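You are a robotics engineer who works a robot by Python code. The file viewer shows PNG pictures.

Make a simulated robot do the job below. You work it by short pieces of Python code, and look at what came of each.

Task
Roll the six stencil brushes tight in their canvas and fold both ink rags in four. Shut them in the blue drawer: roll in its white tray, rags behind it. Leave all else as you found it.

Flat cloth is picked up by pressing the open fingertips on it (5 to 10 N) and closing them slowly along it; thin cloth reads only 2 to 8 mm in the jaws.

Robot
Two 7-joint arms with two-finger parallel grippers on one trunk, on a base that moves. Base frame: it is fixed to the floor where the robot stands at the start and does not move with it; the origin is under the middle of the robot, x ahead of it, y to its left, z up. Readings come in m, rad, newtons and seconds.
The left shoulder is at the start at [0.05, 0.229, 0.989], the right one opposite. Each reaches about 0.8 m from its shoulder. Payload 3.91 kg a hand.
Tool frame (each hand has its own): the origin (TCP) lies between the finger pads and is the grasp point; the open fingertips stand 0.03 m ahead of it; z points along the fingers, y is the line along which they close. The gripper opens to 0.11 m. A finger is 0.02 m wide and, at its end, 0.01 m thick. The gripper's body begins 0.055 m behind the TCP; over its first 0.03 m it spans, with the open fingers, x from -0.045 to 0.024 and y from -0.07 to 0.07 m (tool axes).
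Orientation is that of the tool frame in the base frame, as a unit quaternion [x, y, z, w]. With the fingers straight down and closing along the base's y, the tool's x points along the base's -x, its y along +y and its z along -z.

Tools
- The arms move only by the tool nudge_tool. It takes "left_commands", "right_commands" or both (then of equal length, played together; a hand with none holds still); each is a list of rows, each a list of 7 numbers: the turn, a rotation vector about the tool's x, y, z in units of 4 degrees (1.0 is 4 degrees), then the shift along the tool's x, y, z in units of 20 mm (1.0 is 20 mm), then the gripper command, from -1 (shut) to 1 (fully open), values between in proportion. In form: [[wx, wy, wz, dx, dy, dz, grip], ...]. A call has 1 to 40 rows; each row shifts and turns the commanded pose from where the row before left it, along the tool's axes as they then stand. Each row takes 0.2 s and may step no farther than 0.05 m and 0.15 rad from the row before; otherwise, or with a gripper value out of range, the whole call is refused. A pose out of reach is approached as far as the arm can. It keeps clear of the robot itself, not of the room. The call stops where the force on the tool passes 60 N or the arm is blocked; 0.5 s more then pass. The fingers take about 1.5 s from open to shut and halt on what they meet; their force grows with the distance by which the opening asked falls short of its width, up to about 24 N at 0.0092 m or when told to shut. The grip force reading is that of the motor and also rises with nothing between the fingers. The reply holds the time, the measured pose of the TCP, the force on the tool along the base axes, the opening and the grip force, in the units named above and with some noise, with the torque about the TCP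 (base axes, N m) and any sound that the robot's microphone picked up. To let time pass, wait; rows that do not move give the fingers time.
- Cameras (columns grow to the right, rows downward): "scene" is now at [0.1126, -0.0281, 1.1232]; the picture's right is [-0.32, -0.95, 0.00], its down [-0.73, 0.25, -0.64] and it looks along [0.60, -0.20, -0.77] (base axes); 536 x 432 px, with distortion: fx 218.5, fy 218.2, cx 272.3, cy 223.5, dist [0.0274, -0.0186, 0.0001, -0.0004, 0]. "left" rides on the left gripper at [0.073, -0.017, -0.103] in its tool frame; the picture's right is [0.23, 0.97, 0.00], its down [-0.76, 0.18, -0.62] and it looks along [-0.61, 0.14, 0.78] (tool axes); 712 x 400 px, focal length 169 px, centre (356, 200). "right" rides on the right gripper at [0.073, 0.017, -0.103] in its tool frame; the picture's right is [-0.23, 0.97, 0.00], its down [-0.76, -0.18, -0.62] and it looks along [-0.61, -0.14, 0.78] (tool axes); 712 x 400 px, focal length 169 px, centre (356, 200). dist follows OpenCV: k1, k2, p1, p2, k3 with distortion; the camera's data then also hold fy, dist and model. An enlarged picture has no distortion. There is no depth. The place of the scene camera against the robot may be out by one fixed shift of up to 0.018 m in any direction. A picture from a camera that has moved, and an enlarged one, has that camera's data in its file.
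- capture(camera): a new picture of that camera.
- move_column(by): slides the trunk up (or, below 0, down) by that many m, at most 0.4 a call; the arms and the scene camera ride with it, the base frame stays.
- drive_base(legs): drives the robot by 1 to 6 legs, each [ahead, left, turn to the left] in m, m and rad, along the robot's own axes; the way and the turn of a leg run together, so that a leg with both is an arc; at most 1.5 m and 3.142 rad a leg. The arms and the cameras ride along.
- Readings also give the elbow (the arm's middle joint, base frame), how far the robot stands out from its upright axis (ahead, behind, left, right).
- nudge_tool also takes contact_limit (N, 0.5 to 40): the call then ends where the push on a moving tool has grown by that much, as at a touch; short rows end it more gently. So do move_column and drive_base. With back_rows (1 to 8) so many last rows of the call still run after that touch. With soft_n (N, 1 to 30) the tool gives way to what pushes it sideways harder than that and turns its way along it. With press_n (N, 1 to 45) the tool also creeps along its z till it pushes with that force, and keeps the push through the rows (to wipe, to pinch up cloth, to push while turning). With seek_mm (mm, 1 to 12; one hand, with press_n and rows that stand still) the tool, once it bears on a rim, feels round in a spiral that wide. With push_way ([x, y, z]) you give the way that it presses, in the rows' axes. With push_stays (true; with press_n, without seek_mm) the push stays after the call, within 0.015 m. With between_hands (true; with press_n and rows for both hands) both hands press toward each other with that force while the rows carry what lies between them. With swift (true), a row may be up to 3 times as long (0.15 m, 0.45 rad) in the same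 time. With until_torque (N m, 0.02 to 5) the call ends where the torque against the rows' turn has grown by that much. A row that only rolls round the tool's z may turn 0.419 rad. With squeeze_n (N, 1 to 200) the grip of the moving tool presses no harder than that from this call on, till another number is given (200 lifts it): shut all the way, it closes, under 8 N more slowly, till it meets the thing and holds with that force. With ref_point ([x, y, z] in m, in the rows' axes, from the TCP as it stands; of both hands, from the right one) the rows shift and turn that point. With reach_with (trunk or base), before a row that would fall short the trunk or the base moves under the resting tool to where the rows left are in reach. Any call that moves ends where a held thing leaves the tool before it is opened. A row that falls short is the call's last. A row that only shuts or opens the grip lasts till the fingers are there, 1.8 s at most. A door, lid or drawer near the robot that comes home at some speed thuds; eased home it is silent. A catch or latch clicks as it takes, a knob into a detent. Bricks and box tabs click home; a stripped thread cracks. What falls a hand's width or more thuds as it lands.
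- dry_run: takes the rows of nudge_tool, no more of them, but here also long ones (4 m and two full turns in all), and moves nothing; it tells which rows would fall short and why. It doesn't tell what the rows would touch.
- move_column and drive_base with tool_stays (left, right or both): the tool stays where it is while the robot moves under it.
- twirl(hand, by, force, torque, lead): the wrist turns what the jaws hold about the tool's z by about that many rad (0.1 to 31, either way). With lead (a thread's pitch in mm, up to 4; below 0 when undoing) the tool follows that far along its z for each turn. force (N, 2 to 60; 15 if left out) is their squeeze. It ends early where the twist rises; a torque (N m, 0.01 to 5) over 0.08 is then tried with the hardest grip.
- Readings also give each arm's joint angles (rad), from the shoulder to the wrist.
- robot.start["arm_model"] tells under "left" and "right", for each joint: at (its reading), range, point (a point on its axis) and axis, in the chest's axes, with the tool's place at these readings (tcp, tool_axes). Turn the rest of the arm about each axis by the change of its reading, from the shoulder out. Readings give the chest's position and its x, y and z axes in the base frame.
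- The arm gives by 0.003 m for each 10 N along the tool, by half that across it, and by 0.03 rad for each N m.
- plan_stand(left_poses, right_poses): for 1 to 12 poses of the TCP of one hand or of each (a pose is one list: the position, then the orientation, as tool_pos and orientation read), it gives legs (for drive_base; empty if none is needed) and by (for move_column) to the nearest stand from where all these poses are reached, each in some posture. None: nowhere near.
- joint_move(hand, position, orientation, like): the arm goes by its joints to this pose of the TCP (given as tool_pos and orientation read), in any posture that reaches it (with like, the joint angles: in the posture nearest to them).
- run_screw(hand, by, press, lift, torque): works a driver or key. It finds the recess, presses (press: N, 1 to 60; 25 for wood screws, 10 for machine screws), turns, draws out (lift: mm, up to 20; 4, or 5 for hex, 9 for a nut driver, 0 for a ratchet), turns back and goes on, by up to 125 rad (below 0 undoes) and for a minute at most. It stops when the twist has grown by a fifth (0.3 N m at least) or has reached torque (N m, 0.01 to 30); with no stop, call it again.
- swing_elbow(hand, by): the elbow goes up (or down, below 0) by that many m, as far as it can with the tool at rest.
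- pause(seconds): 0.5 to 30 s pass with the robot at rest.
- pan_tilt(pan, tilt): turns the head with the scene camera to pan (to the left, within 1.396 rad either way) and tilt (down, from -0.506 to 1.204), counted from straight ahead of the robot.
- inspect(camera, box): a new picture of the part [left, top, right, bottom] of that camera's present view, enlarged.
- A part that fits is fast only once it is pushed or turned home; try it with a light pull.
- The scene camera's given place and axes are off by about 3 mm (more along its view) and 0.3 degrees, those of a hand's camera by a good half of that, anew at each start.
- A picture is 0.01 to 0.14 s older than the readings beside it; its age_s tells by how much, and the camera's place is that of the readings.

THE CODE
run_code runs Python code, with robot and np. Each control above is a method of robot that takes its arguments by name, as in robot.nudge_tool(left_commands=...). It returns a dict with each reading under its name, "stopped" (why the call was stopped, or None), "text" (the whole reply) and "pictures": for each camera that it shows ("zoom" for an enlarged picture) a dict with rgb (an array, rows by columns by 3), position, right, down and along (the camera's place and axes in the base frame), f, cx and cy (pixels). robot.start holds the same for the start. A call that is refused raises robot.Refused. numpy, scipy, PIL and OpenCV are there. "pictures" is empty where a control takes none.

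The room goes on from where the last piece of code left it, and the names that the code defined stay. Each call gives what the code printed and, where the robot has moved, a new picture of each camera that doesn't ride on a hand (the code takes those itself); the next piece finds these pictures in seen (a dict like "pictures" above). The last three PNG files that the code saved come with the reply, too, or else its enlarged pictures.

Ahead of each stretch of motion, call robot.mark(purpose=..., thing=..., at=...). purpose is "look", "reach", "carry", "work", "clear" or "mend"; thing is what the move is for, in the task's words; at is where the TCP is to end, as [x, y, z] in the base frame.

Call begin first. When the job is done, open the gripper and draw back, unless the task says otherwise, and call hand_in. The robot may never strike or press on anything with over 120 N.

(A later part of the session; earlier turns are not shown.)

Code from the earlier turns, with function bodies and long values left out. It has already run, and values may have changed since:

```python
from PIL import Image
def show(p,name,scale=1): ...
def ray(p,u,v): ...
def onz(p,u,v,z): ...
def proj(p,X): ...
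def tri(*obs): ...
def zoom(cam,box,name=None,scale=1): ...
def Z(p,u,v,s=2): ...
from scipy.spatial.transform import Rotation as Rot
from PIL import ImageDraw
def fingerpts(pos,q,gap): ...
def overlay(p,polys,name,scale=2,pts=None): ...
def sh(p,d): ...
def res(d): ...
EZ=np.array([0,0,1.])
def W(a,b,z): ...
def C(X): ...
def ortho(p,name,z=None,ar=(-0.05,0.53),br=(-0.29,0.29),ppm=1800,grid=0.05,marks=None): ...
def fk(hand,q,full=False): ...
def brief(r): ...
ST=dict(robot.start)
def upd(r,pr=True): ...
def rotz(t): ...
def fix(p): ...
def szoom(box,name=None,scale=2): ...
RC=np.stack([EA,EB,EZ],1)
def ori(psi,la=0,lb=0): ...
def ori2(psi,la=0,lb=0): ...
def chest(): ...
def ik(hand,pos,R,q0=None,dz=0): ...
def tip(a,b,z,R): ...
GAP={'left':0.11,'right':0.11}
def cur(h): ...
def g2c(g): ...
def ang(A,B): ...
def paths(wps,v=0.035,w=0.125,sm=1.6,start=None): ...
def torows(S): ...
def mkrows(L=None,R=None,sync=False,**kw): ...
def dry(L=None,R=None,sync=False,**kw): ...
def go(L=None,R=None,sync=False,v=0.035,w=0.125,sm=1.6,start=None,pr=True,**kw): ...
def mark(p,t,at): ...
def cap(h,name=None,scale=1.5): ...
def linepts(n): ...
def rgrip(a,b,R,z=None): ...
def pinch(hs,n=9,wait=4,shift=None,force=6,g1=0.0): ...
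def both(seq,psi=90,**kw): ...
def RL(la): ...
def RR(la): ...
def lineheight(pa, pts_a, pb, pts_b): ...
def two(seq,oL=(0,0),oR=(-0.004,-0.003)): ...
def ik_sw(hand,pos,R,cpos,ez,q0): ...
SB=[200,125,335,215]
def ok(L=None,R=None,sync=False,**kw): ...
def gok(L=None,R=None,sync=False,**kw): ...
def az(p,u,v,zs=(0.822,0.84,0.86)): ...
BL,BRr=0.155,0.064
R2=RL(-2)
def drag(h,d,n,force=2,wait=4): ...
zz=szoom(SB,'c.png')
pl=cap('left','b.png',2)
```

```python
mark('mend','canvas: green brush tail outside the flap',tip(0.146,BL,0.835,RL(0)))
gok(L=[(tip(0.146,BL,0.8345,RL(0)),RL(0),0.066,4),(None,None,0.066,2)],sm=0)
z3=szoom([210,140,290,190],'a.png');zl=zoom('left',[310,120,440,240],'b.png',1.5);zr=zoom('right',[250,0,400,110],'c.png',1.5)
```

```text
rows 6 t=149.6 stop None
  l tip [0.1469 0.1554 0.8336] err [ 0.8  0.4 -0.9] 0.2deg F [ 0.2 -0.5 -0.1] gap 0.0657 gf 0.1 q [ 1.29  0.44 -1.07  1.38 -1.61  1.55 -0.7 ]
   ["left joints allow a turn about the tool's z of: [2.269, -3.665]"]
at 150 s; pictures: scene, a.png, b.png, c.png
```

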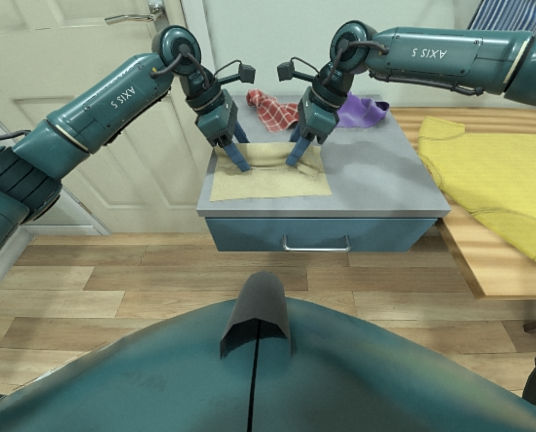

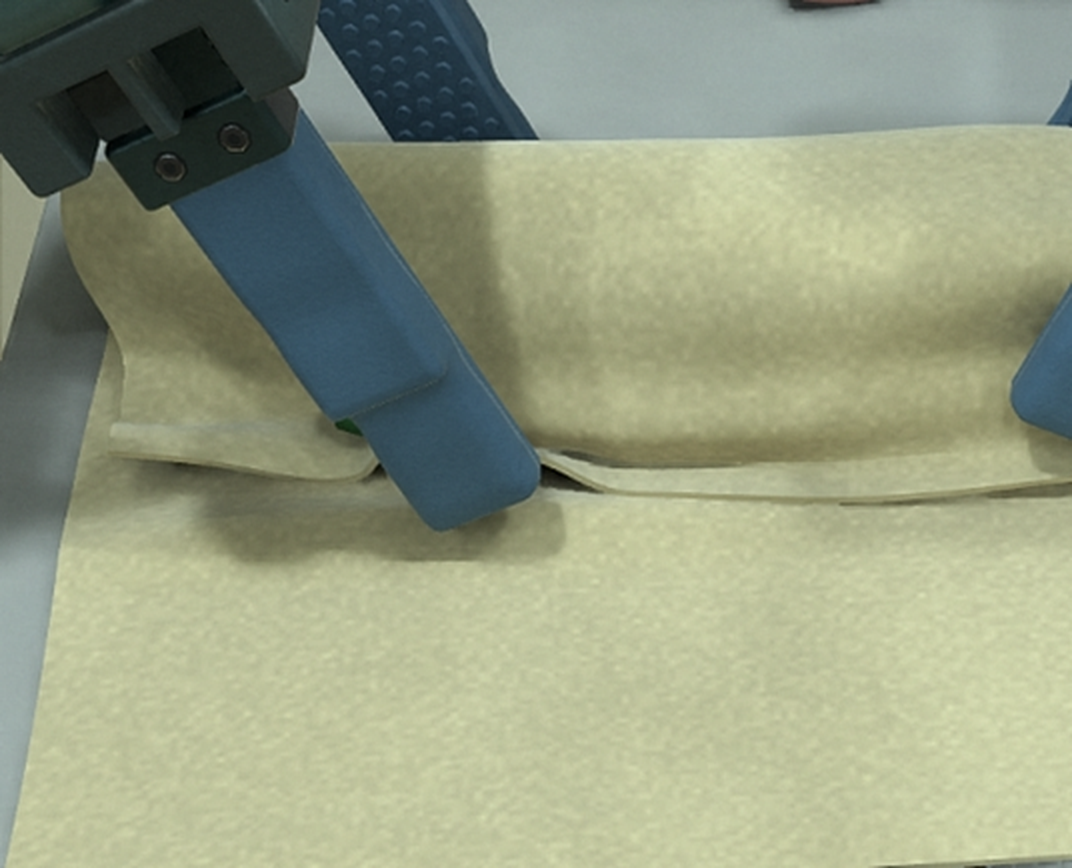

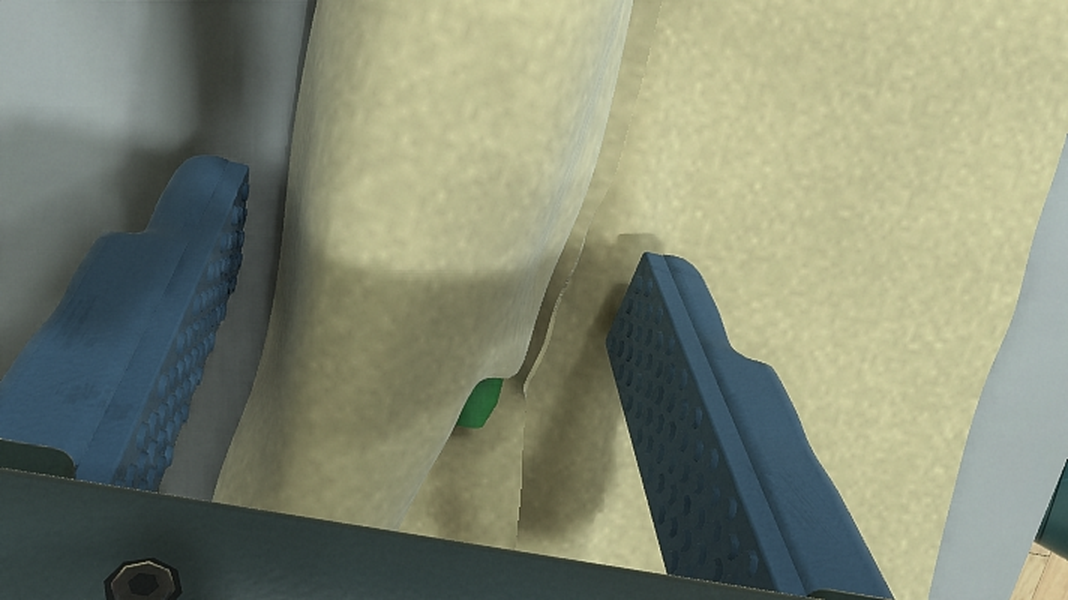

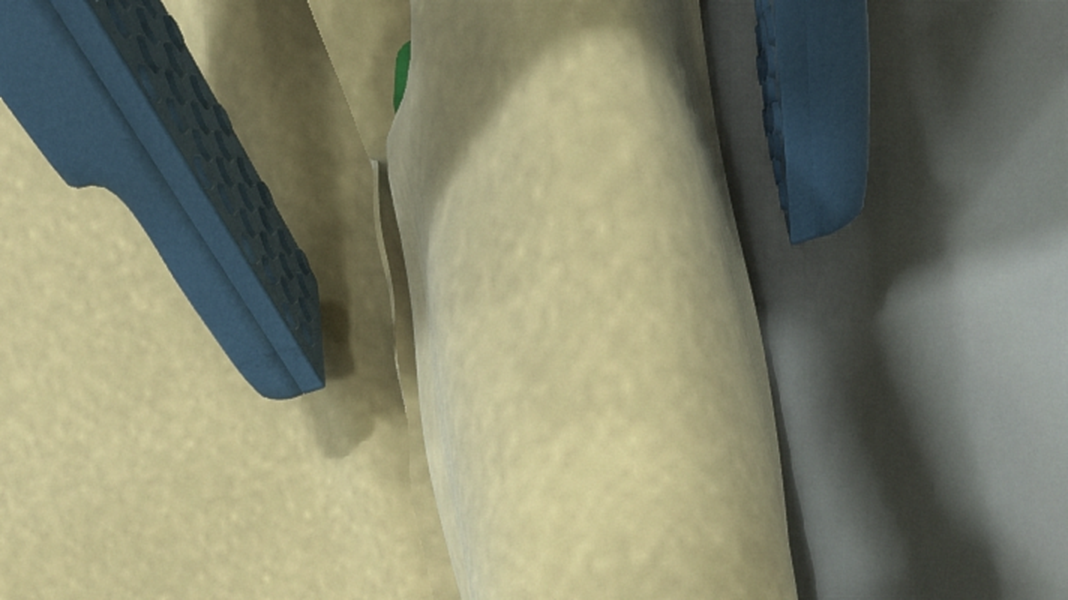

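```python
print([C(onz(*Z(z3,u,v),0.827)) for u,v in[(111,457),(200,466),(330,481),(111,425),(300,420)]])
print([C(onz(*Z(zl,u,v,1.5),0.827)) for u,v in[(519,545),(523,420),(470,425)]])
print(C(tri(Z(z3,337,428),Z(zl,470,425,1.5))[0]))
```

```text
[array([0.1228, 0.2188, 0.827 ]), array([0.1205, 0.2036, 0.827 ]), array([0.1167, 0.1815, 0.827 ]), array([0.1312, 0.2201, 0.827 ]), array([0.1325, 0.1882, 0.827 ])]
[array([0.1176, 0.2088, 0.827 ]), array([0.1229, 0.1829, 0.827 ]), array([0.133 , 0.1858, 0.827 ])]
[0.1329 0.1842 0.8255]
at 150 s; pictures: none, as the robot has not moved
```

```python
mark('mend','canvas: green brush tail outside the flap',tip(0.153,0.211,0.83,R2))
gok(L=[(tip(0.153,0.175,0.839,R2),R2,0.076,2),(tip(0.163,0.195,0.838,R2),R2,0.076,2),(tip(0.1635,0.195,0.8325,R2),R2,0.076,1.5)],sm=1)
drag('left',[-0.010,0.016,0],6,force=2.5,wait=3)
z3=szoom([200,135,290,195],'a.png');zl=zoom('left',[290,20,450,240],'b.png',1.5);zz=szoom(SB,'c.png')
```

```text
rows 7 t=151.3 stop None
  l tip [0.1634 0.195  0.8333] err [-0.3  0.   0.8] 0.3deg F [-0.1 -0.2  0.2] gap 0.0758 gf 0.1 q [ 1.29  0.51 -1.05  1.36 -1.61  1.55 -0.81]
   ["left joints allow a turn about the tool's z of: [2.094, -3.84]"]
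None tip [0.1537 0.2105 0.8304] F [ 0.7 -2.   2.7]
at 154 s; pictures: scene, a.png, b.png, c.png
```

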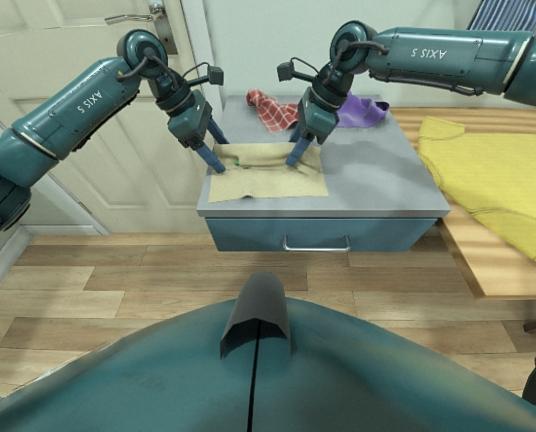

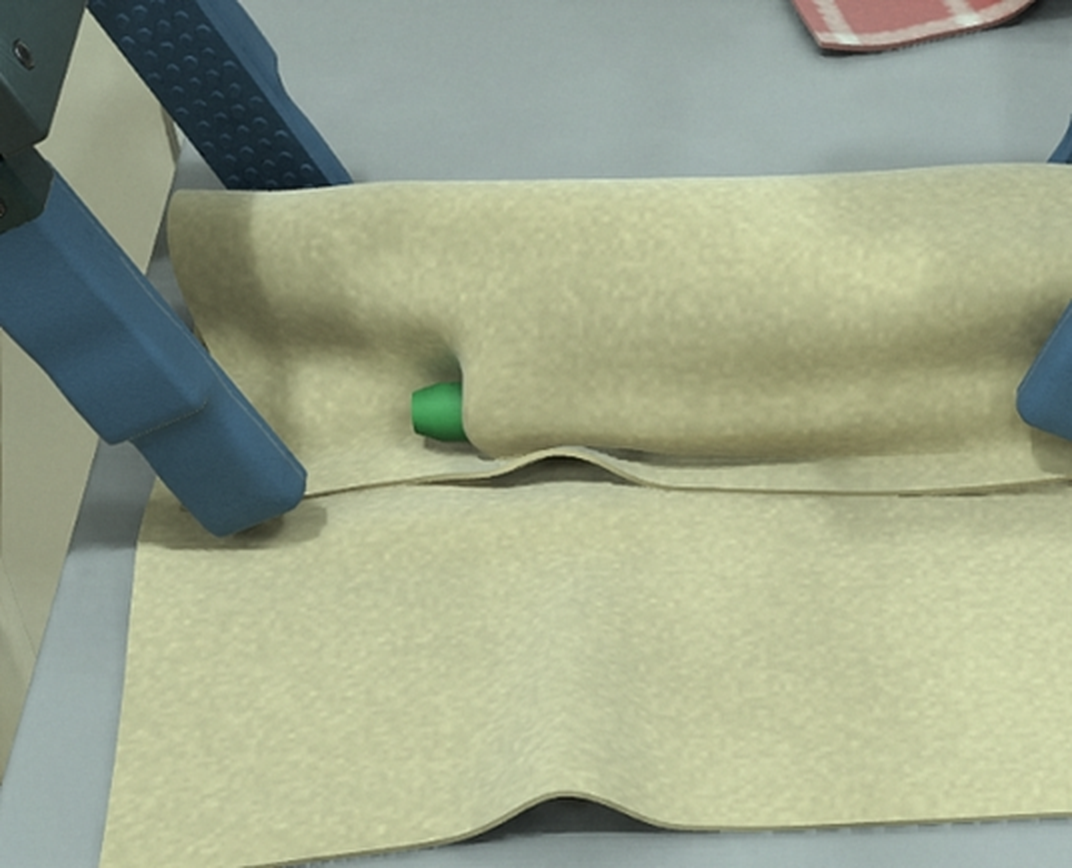

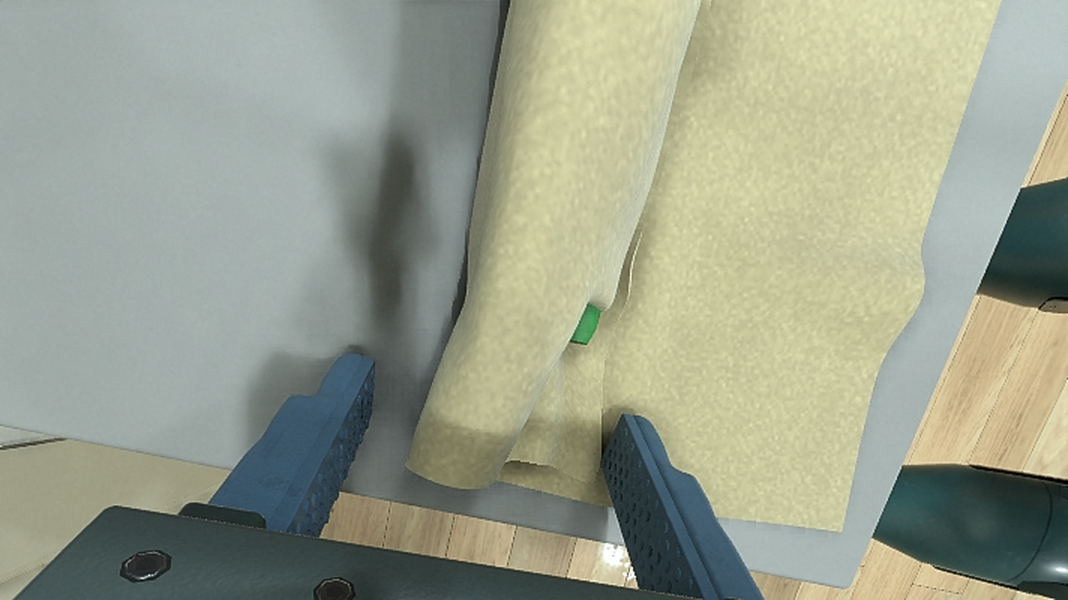

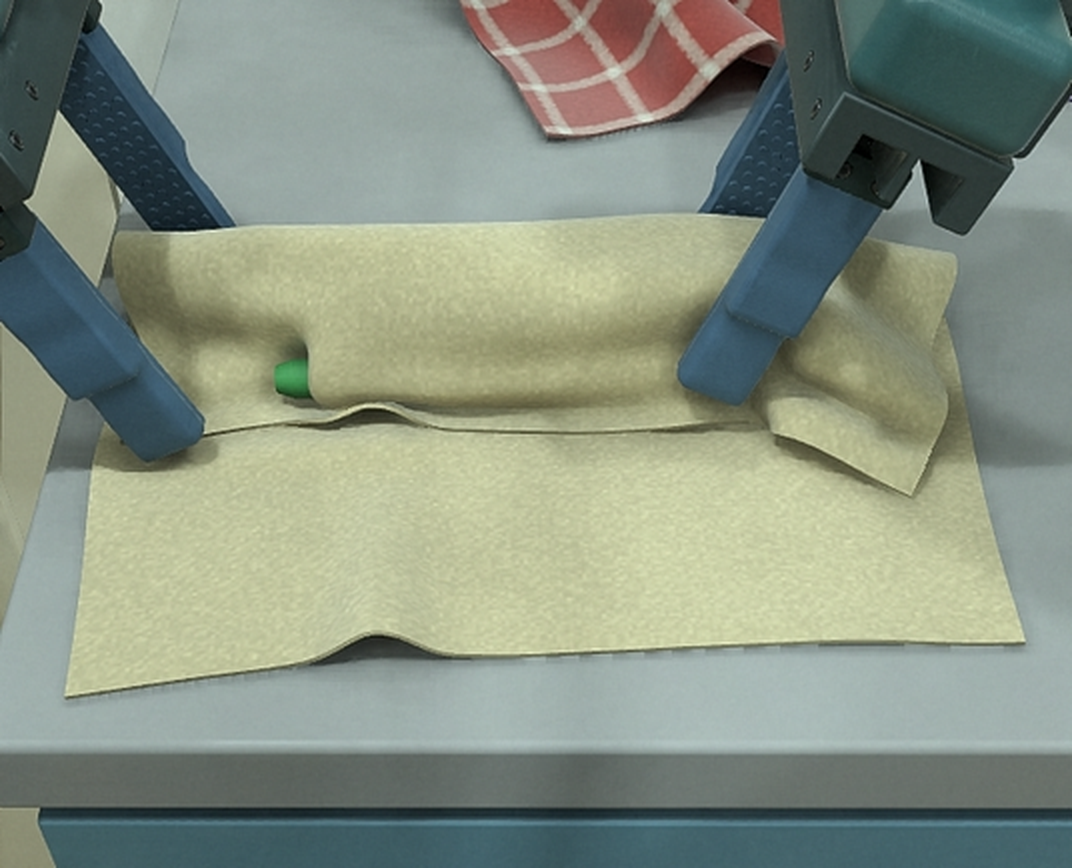

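```python
BL=0.143
mark('reach','canvas bundle',tip(0.151,BL,0.834,RL(0)))
gok(L=[(tip(0.153,0.207,0.8395,R2),R2,0.076,1.5),(tip(0.150,0.16,0.839,RL(0)),RL(0),0.074,3),(tip(0.150,BL,0.8335,RL(0)),RL(0),0.066,2)],sm=1,pr=False)
gok(L=[(tip(0.151,BL,0.8335,RL(0)),RL(0),0.044,4),(None,None,0.0,2),(None,None,0.0,2)],R=[(None,None,0.0,8)],sm=0,squeeze_n=12)
zz=szoom(SB,'c.png')
```

```text
rows 8 t=157.8 stop None
  l tip [0.1512 0.1428 0.8336] err [ 0.3 -0.3  0.1] 0.3deg F [-0.9  0.1 -0.3] gap 0.0401 gf 11.3 q [ 1.31  0.4  -1.08  1.34 -1.61  1.55 -0.71]
  r tip [0.1482 0.0642 0.8311] err [ 0.2 -0.   0. ] 0.1deg F [ 0.9 -0.5  0.1] gap 0.0397 gf 13.1 q [ 1.74  0.45 -1.8   1.36 -1.08  1.13 -0.78]
   ["left joints allow a turn about the tool's z of: [2.269, -3.665]", "right joints allow a turn about the tool's z of: [4.189, -2.269]"]
at 158 s; pictures: scene, c.png
```

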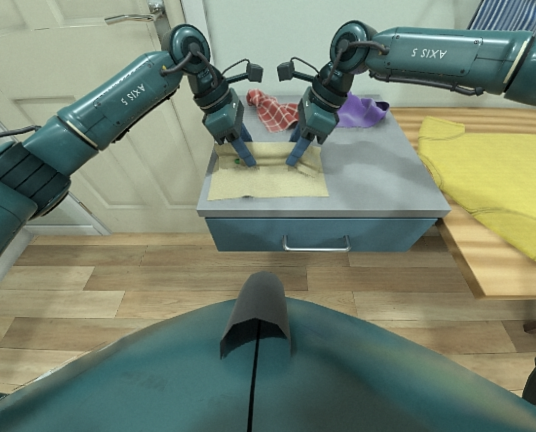

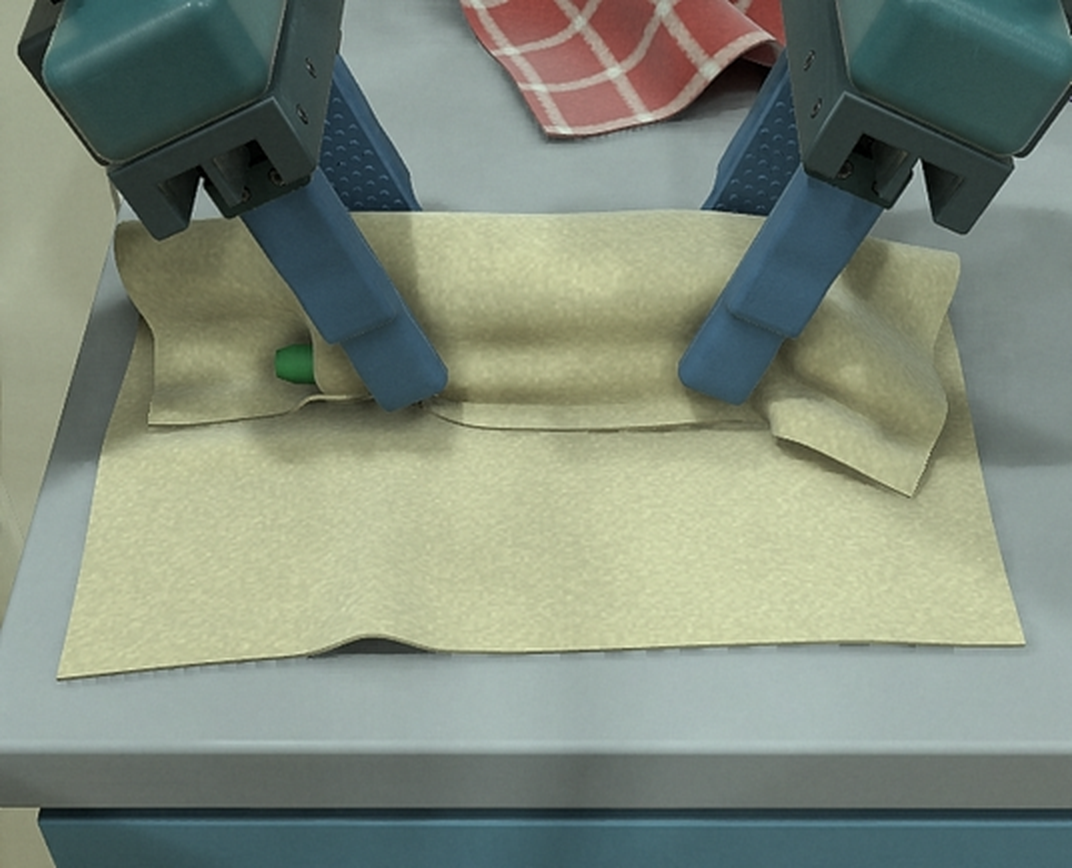

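```python
OFF={'left':np.array([0,0,0.]),'right':np.array([-0.003,0,-0.0035])}
def Rb_(deg): return RC@Rot.from_euler('y',deg,degrees=True).as_matrix()@RC.T
def turnpath(h,c0,seq):
    """seq: (dphi, ca, cz, gap, rows); rigid turn about the bundle's axis, c0=(a,z) its present place"""
    p,Rm=cur(h);b=C(p)[1];P0=W(c0[0]+OFF[h][0],b,c0[1]+OFF[h][2]);out=[]
    for x in seq:
        x=list(x)+[None]*(5-len(x));Q=Rb_(x[0])
        out.append((W(x[1]+OFF[h][0],b,x[2]+OFF[h][2])+Q@(p-P0),Q@Rm,x[3],x[4]))
    return out
seq=[(-13,0.151,0.852,0,2),(-26,0.151,0.858,0,2),(-39,0.151,0.862,0,2),(-52,0.151,0.864,0,2)]
mark('work','canvas: roll the bundle',tip(0.16,BRr,0.853,RR(-52)))
gok(turnpath('left',(0.151,0.845),seq),turnpath('right',(0.151,0.845),seq),sync=True,sm=1)
zz=szoom(SB,'c.png');pr=cap('right','a.png',2);pl=cap('left','b.png',2)
```

```text
rows 9 t=160.3 stop None
  l tip [0.1608 0.1426 0.8569] err [ 0.5 -0.1 -0.4] 0.5deg F [-0.2 -0.6 -0.3] gap 0.0399 gf 10.6 q [ 1.12  0.66 -1.17  2.01 -2.51  1.07 -0.45]
  r tip [0.1561 0.0642 0.8541] err [-0.3  0.  -0.2] 0.3deg F [ 0.1  0.1 -0.4] gap 0.0397 gf 12.8 q [ 1.77  0.66 -1.94  2.02 -2.54  0.77  0.11]
   ["left joints allow a turn about the tool's z of: [3.84, -4.189]", "right joints allow a turn about the tool's z of: [4.189, -3.84]"]
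at 162 s; pictures: scene, c.png, a.png, b.png
```

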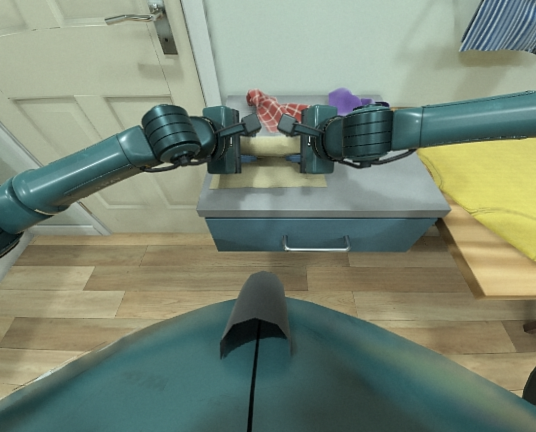

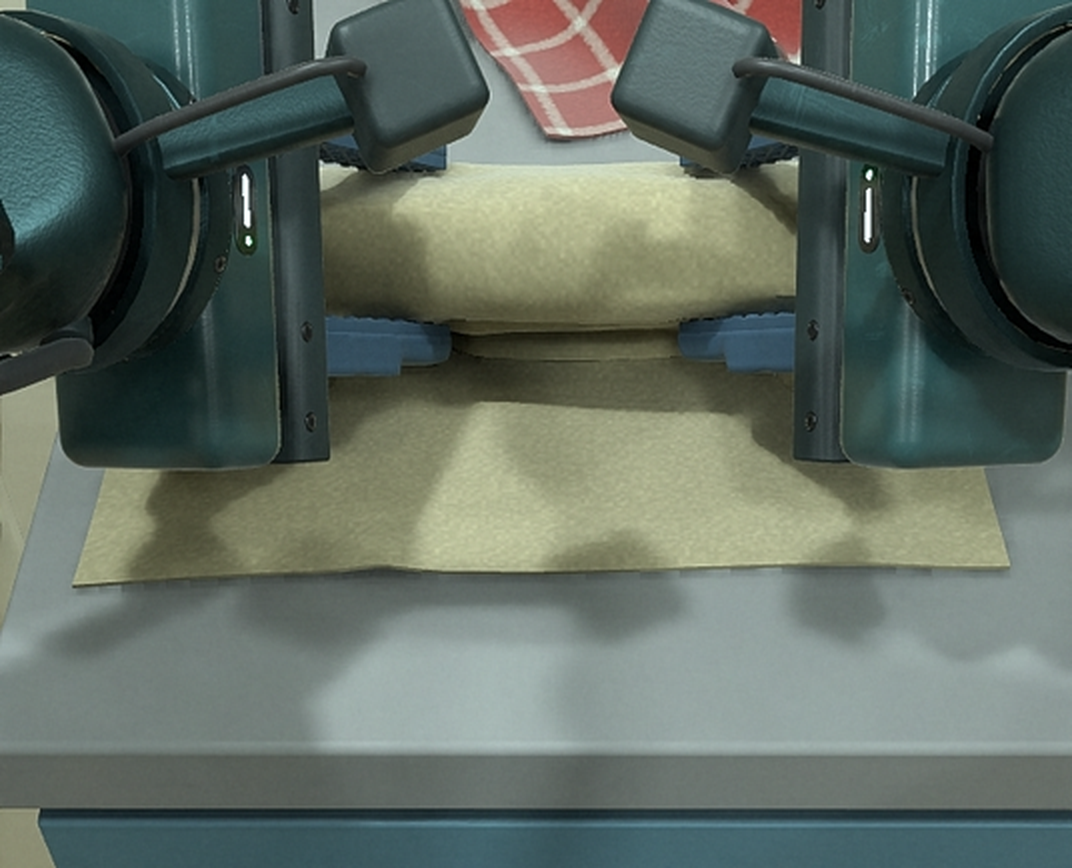

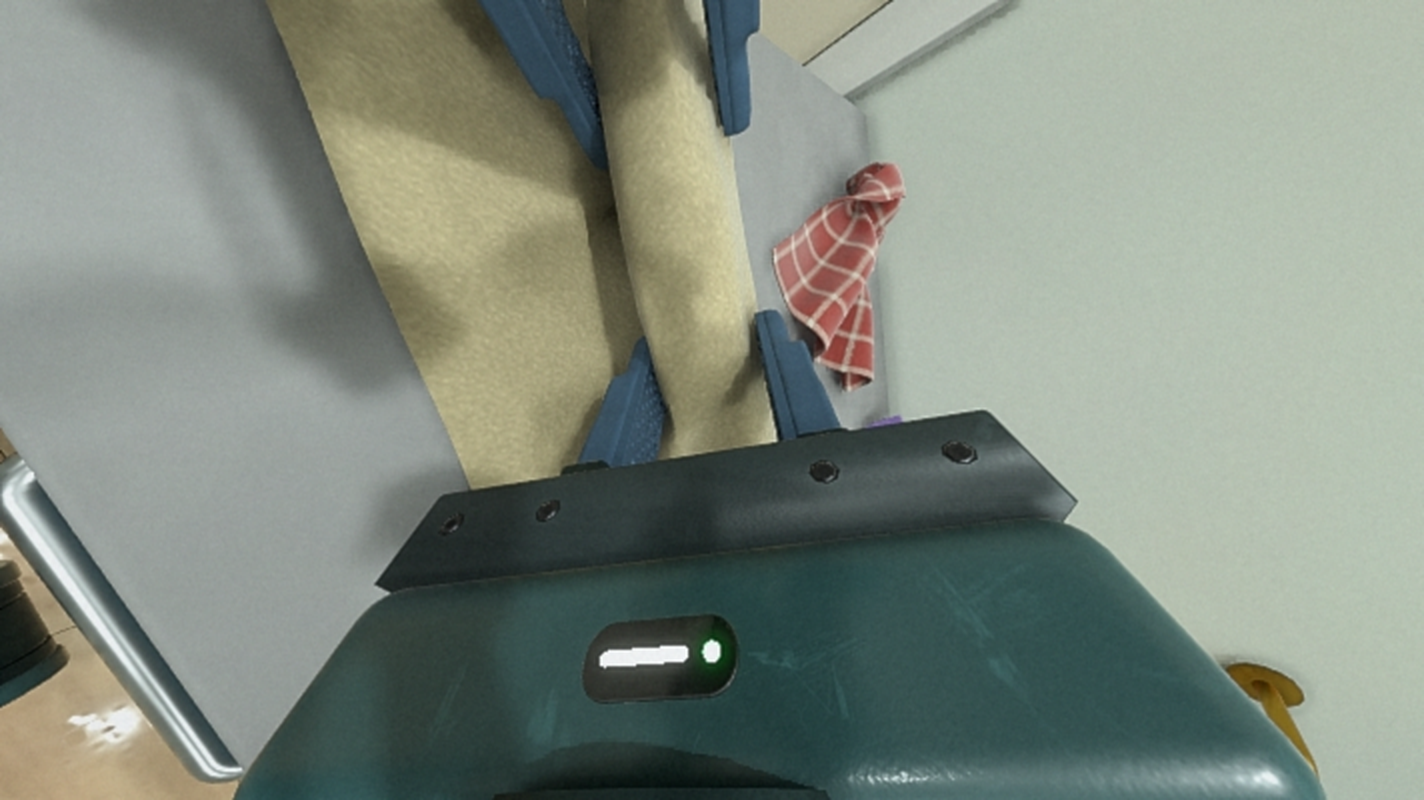

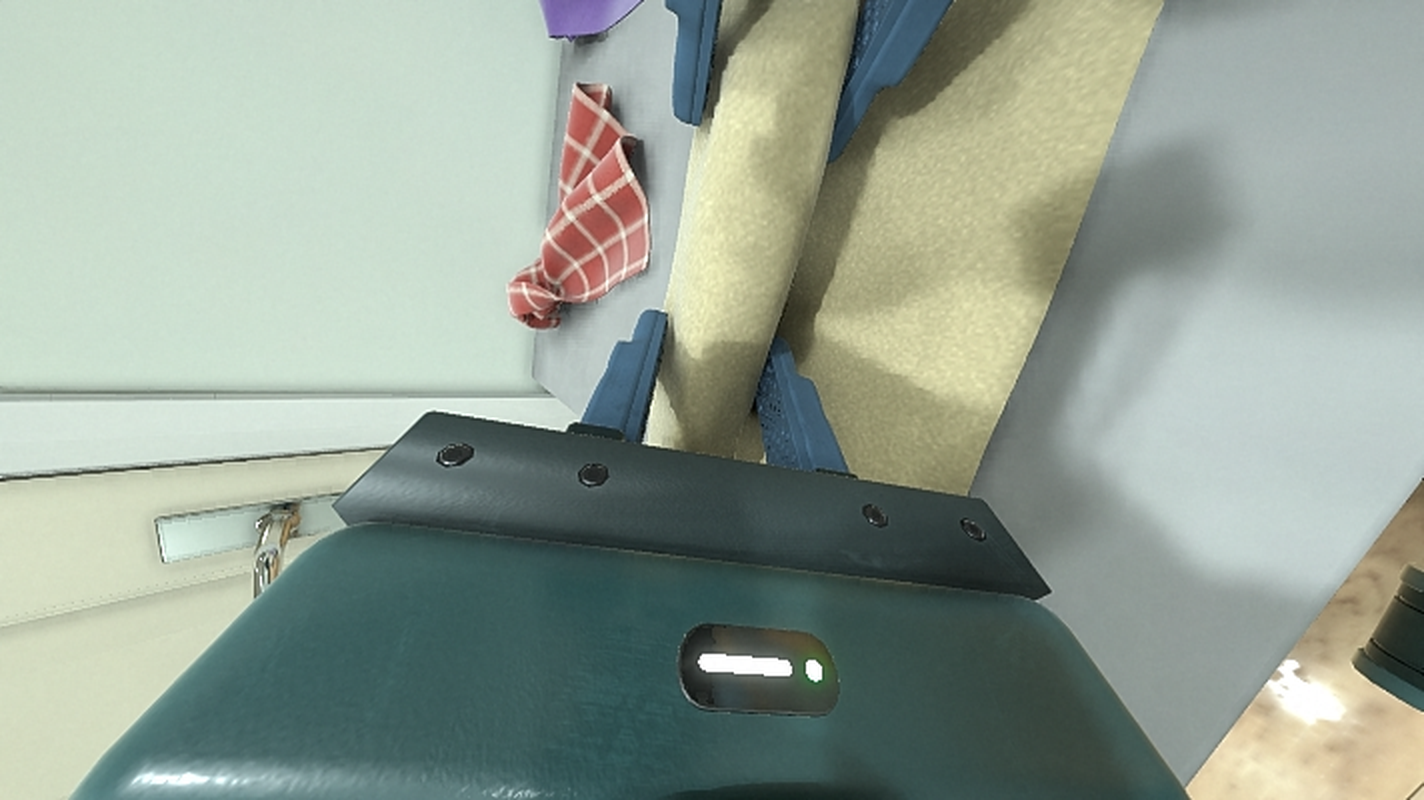

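```python
FN={'left':RL,'right':RR}
def around(h,c,la,e,b=None,s=0):
    """TCP pose with fingers astride centre c=(a,z), tips e beyond it (in the a-z plane), s = offset along closing dir"""
    Rm=FN[h](la);t=np.radians(la);b=(BL if h=='left' else BRr) if b is None else b
    bb=b+(1 if h=='left' else -1)*max(0,(0.012-e))*np.tan(np.radians(25))
    return tip(c[0]+OFF[h][0]-e*np.sin(t)+s*np.cos(t),bb,c[1]+OFF[h][2]-e*np.cos(t)-s*np.sin(t),Rm),Rm
cB=(0.151,0.864);BRr=0.068
mark('reach','canvas bundle: new grip',around('right',cB,20,0.016)[0])
p,Rm=cur('right')
gok(R=[(p+0.002*Rm[:,1]*np.sign(Rm[2,1]),Rm,0.05,2),(None,None,0.052,1)],sm=0,pr=False)
gok(R=[around('right',cB,-50,-0.030)+(0.055,2),around('right',cB,-15,-0.036)+(0.066,),around('right',cB,20,-0.03)+(0.066,)],w=0.14)
zz=szoom(SB,'c.png');pr=cap('right','a.png',2);pl=cap('left','b.png',2)
```

```text
rows 13 t=165.5 stop None
  r tip [0.158  0.0482 0.8894] err [-0.3 -0.3  0.7] 0.3deg F [-0.4 -0.2  0.2] gap 0.0649 gf 0.1 q [ 1.76  0.24 -1.78  0.81 -0.78  1.62 -0.93]
   ["right joints allow a turn about the tool's z of: [4.189, -2.094]"]
at 166 s; pictures: scene, c.png, a.png, b.png
```

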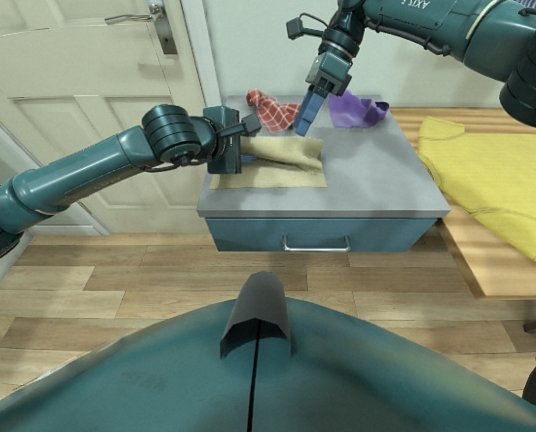

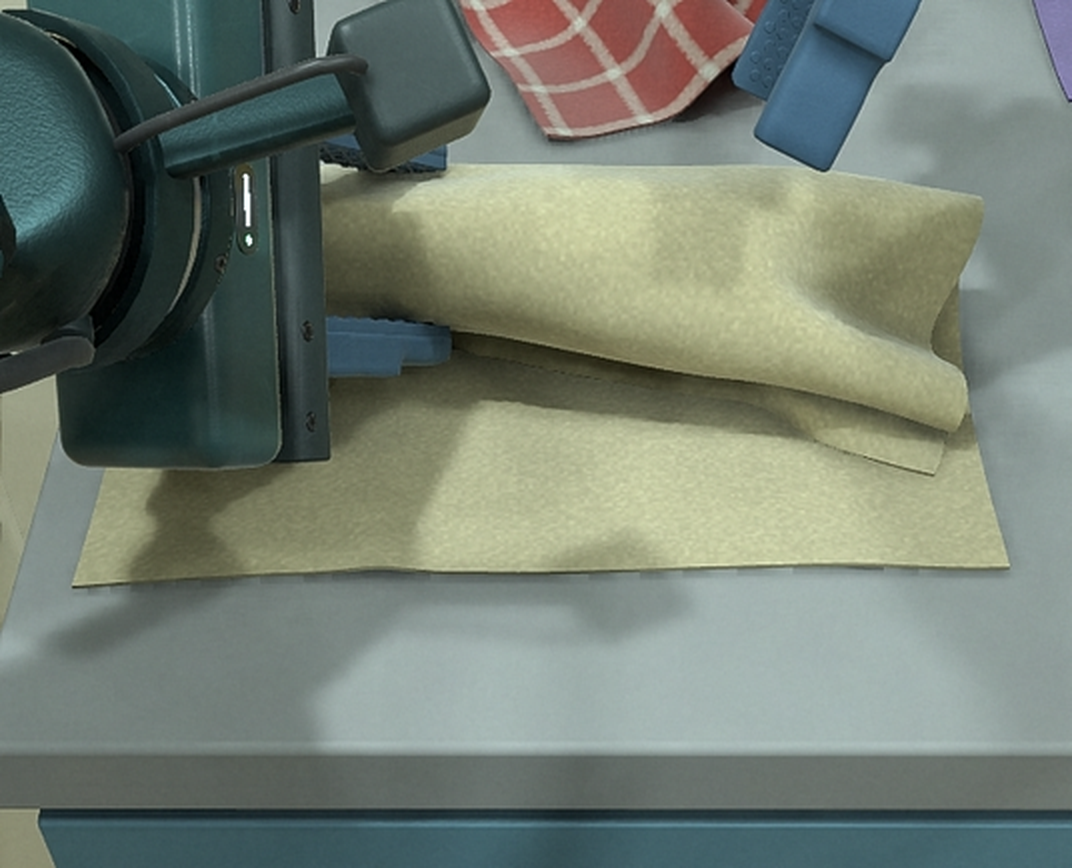

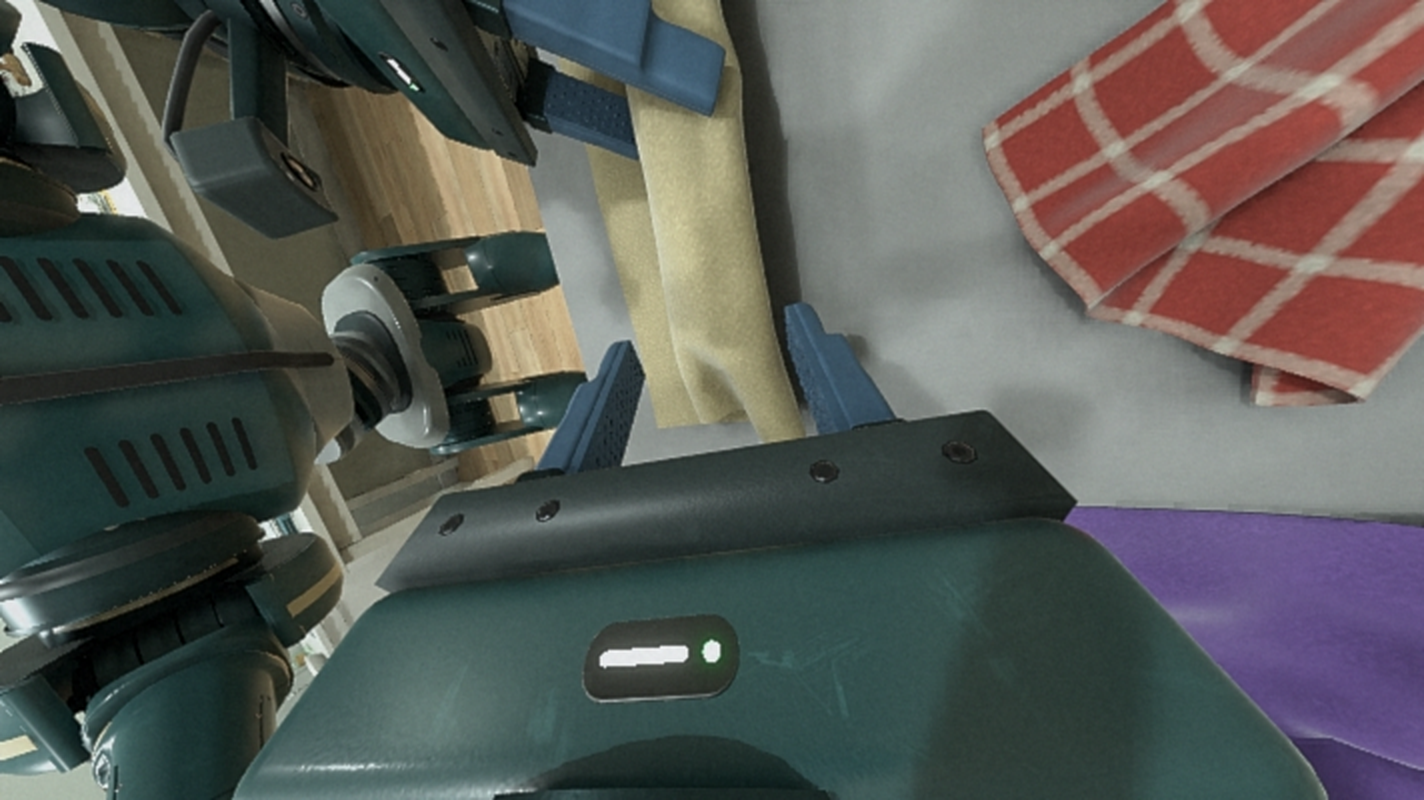

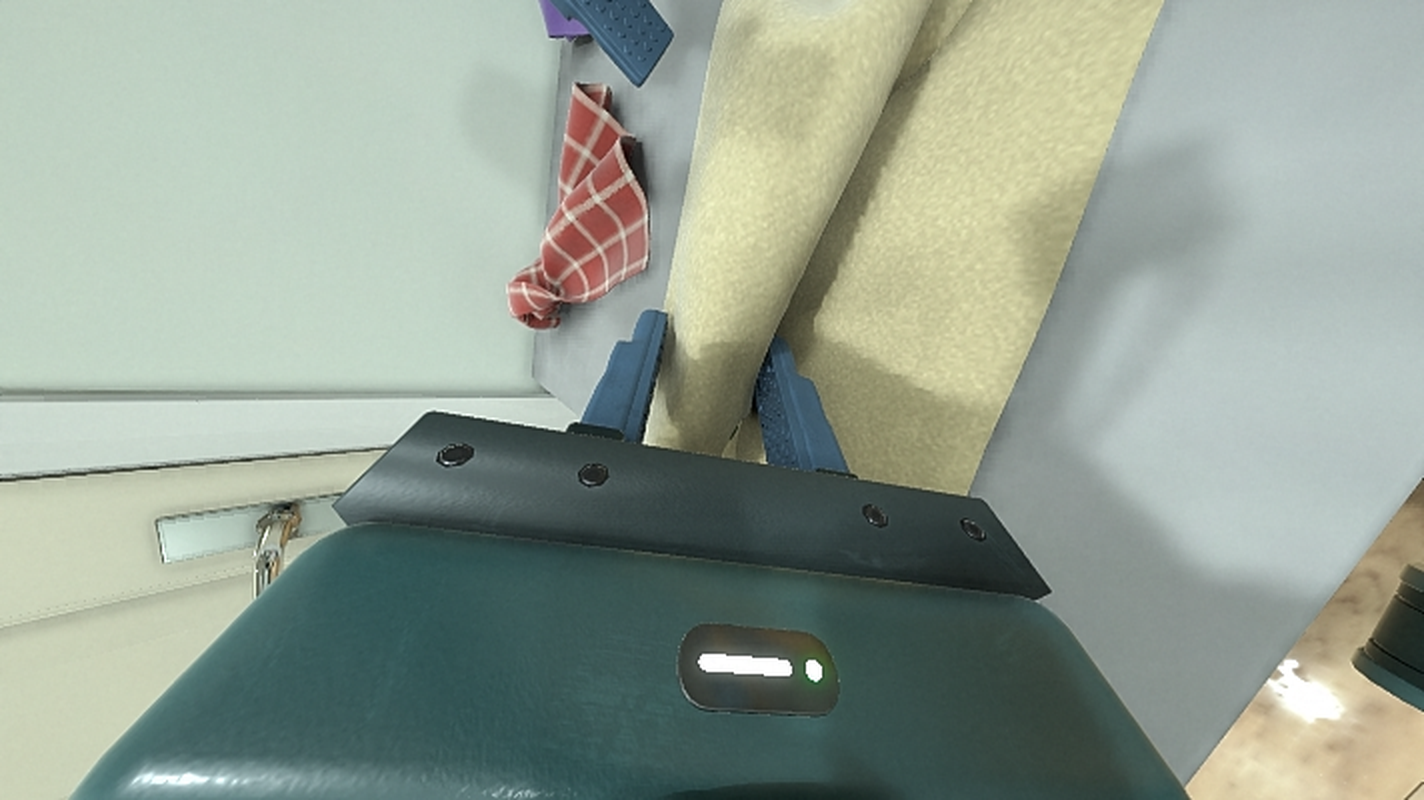

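```python
def hull(sils,b,name=None,extra=[],ar=(0.08,0.22)):
    im=Image.new('RGB',(900,600),'white');d=ImageDraw.Draw(im);sc_=900/(ar[1]-ar[0])
    f=lambda a,z:((a-ar[0])*sc_,600-(z-0.815)*sc_)
    for a in np.arange(ar[0],ar[1],0.01): d.line([f(a,0.8),f(a,0.95)],fill=(220,220,220));d.text(f(a,0.818),'%.2f'%a,fill='black')
    for z in np.arange(0.82,0.92,0.01): d.line([f(ar[0],z),f(ar[1],z)],fill=(220,220,220));d.text(f(ar[0],z),'%.2f'%z,fill='black')
    for p,pts,col,off in sils:
        P=np.array([C(onz(*Z(p,*x),0.85)) for x in pts]);o=np.argsort(P[:,1]);a=np.interp(b,P[o,1],P[o,0]);c=C(p['position'])
        s=(a-c[0])/(0.85-c[2]);d.line([f(a+s*(0.8-0.85)-off[0],0.8-off[2]),f(a+s*0.07-off[0],0.92-off[2])],fill=col,width=2)
    for poly in extra: d.line([f(*x) for x in poly]+[f(*poly[0])],fill='black',width=2)
    if name: im.save(name)
    return im
def fingers2d(h,pose=None,gap=None):
    p,Rm=pose or cur(h);gap=gap or ST[h+'_finger_gap'];out=[]
    for s in(-1,1): out.append([tuple((C(p+Rm@np.array([0,s*(gap/2+t),zz_]))-OFF[h])[[0,2]]) for t,zz_ in[(0,.03),(.01,.03),(.01,-.03),(0,-.03)]])
    return out
O0=np.zeros(3)
S=[(zz,[(450,164),(600,165),(750,167),(850,176)],'red',O0),(zz,[(455,330),(600,356),(750,380),(850,394)],'red',O0),
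(pr,[(742,80),(750,200),(770,300),(785,380)],'blue',OFF['right']),(pr,[(632,100),(650,200),(667,290),(680,370)],'blue',OFF['right']),
(pl,[(722,0),(700,110),(683,200),(668,300)],'green',O0),(pl,[(930,0),(890,100),(835,205),(780,325)],'green',O0)]
hull(S,0.065,'a.png',fingers2d('left')+fingers2d('right',around('right',cB,20,0.016),0.066));hull(S,0.12,'b.png',fingers2d('left'))
z3=szoom([270,130,335,180],'c.png')
```

```text
at 166 s; pictures: a.png, b.png, c.png
```

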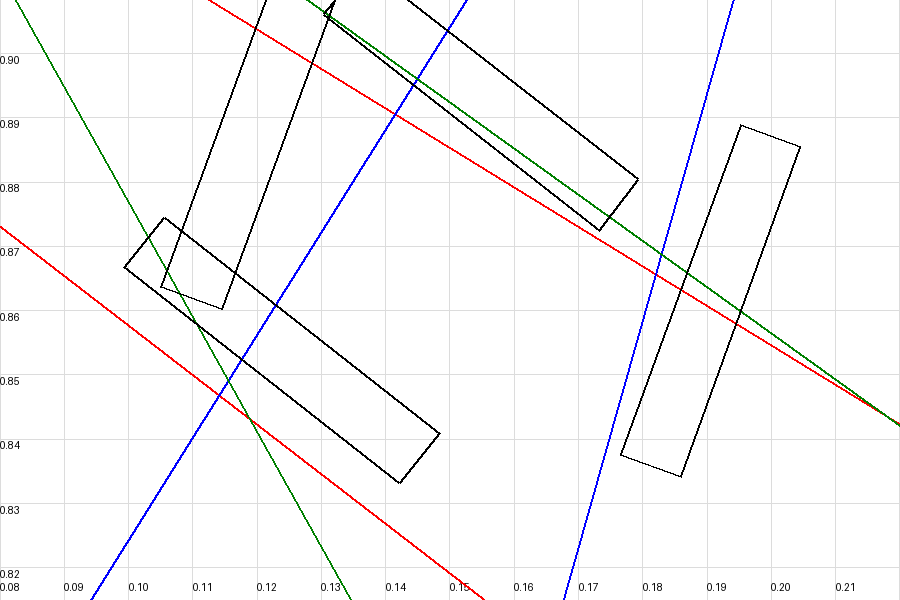

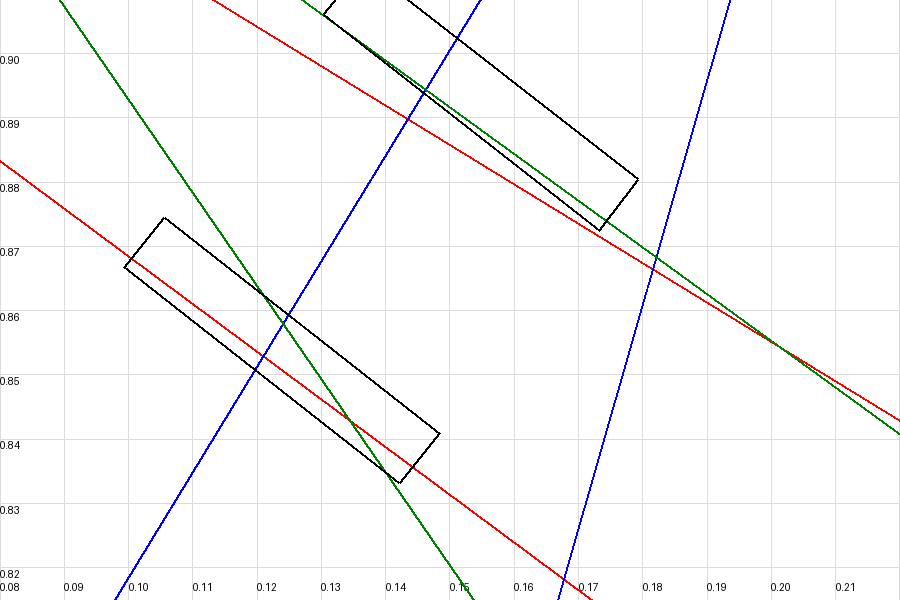

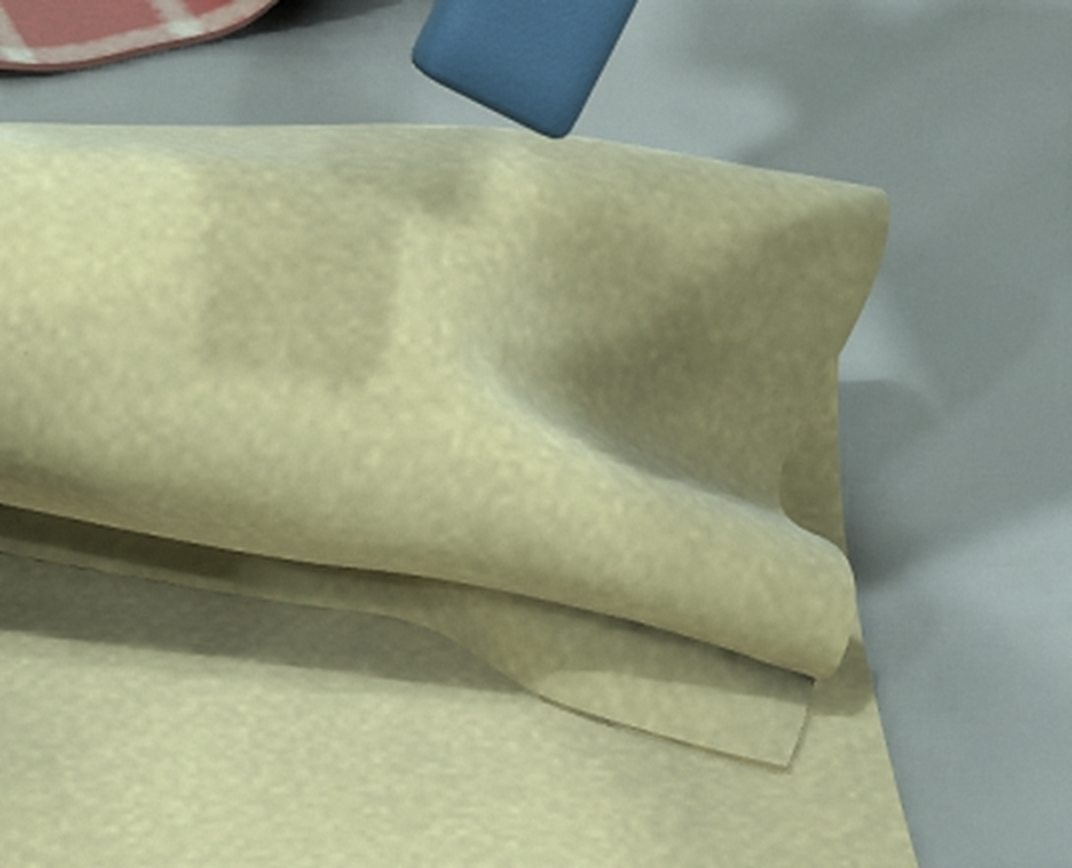

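```python
gok(R=[around('right',cB,20,0.018)+(0.062,4)],sm=1,pr=False)
gok(R=[(None,None,0.044,3),(None,None,0.0,2),(None,None,0.0,2)],sm=0,squeeze_n=12)
print(RC.T@np.array(ST['left_wrist_force']),ST['left_finger_gap'])
zz=szoom(SB,'c.png');pr=cap('right','a.png',2);pl=cap('left','b.png',2)
```

```text
rows 7 t=170.1 stop None
  r tip [0.1421 0.0675 0.8424] err [-0.2 -0.4 -0.1] 0.6deg F [-0.7 -1.2  0.4] gap 0.0300 gf 10.6 q [ 1.7   0.27 -1.79  0.95 -0.81  1.48 -0.88]
   ["right joints allow a turn about the tool's z of: [4.189, -2.094]"]
[-0.4226  0.4706 -0.3   ] 0.0399
at 171 s; pictures: scene, c.png, a.png, b.png
```

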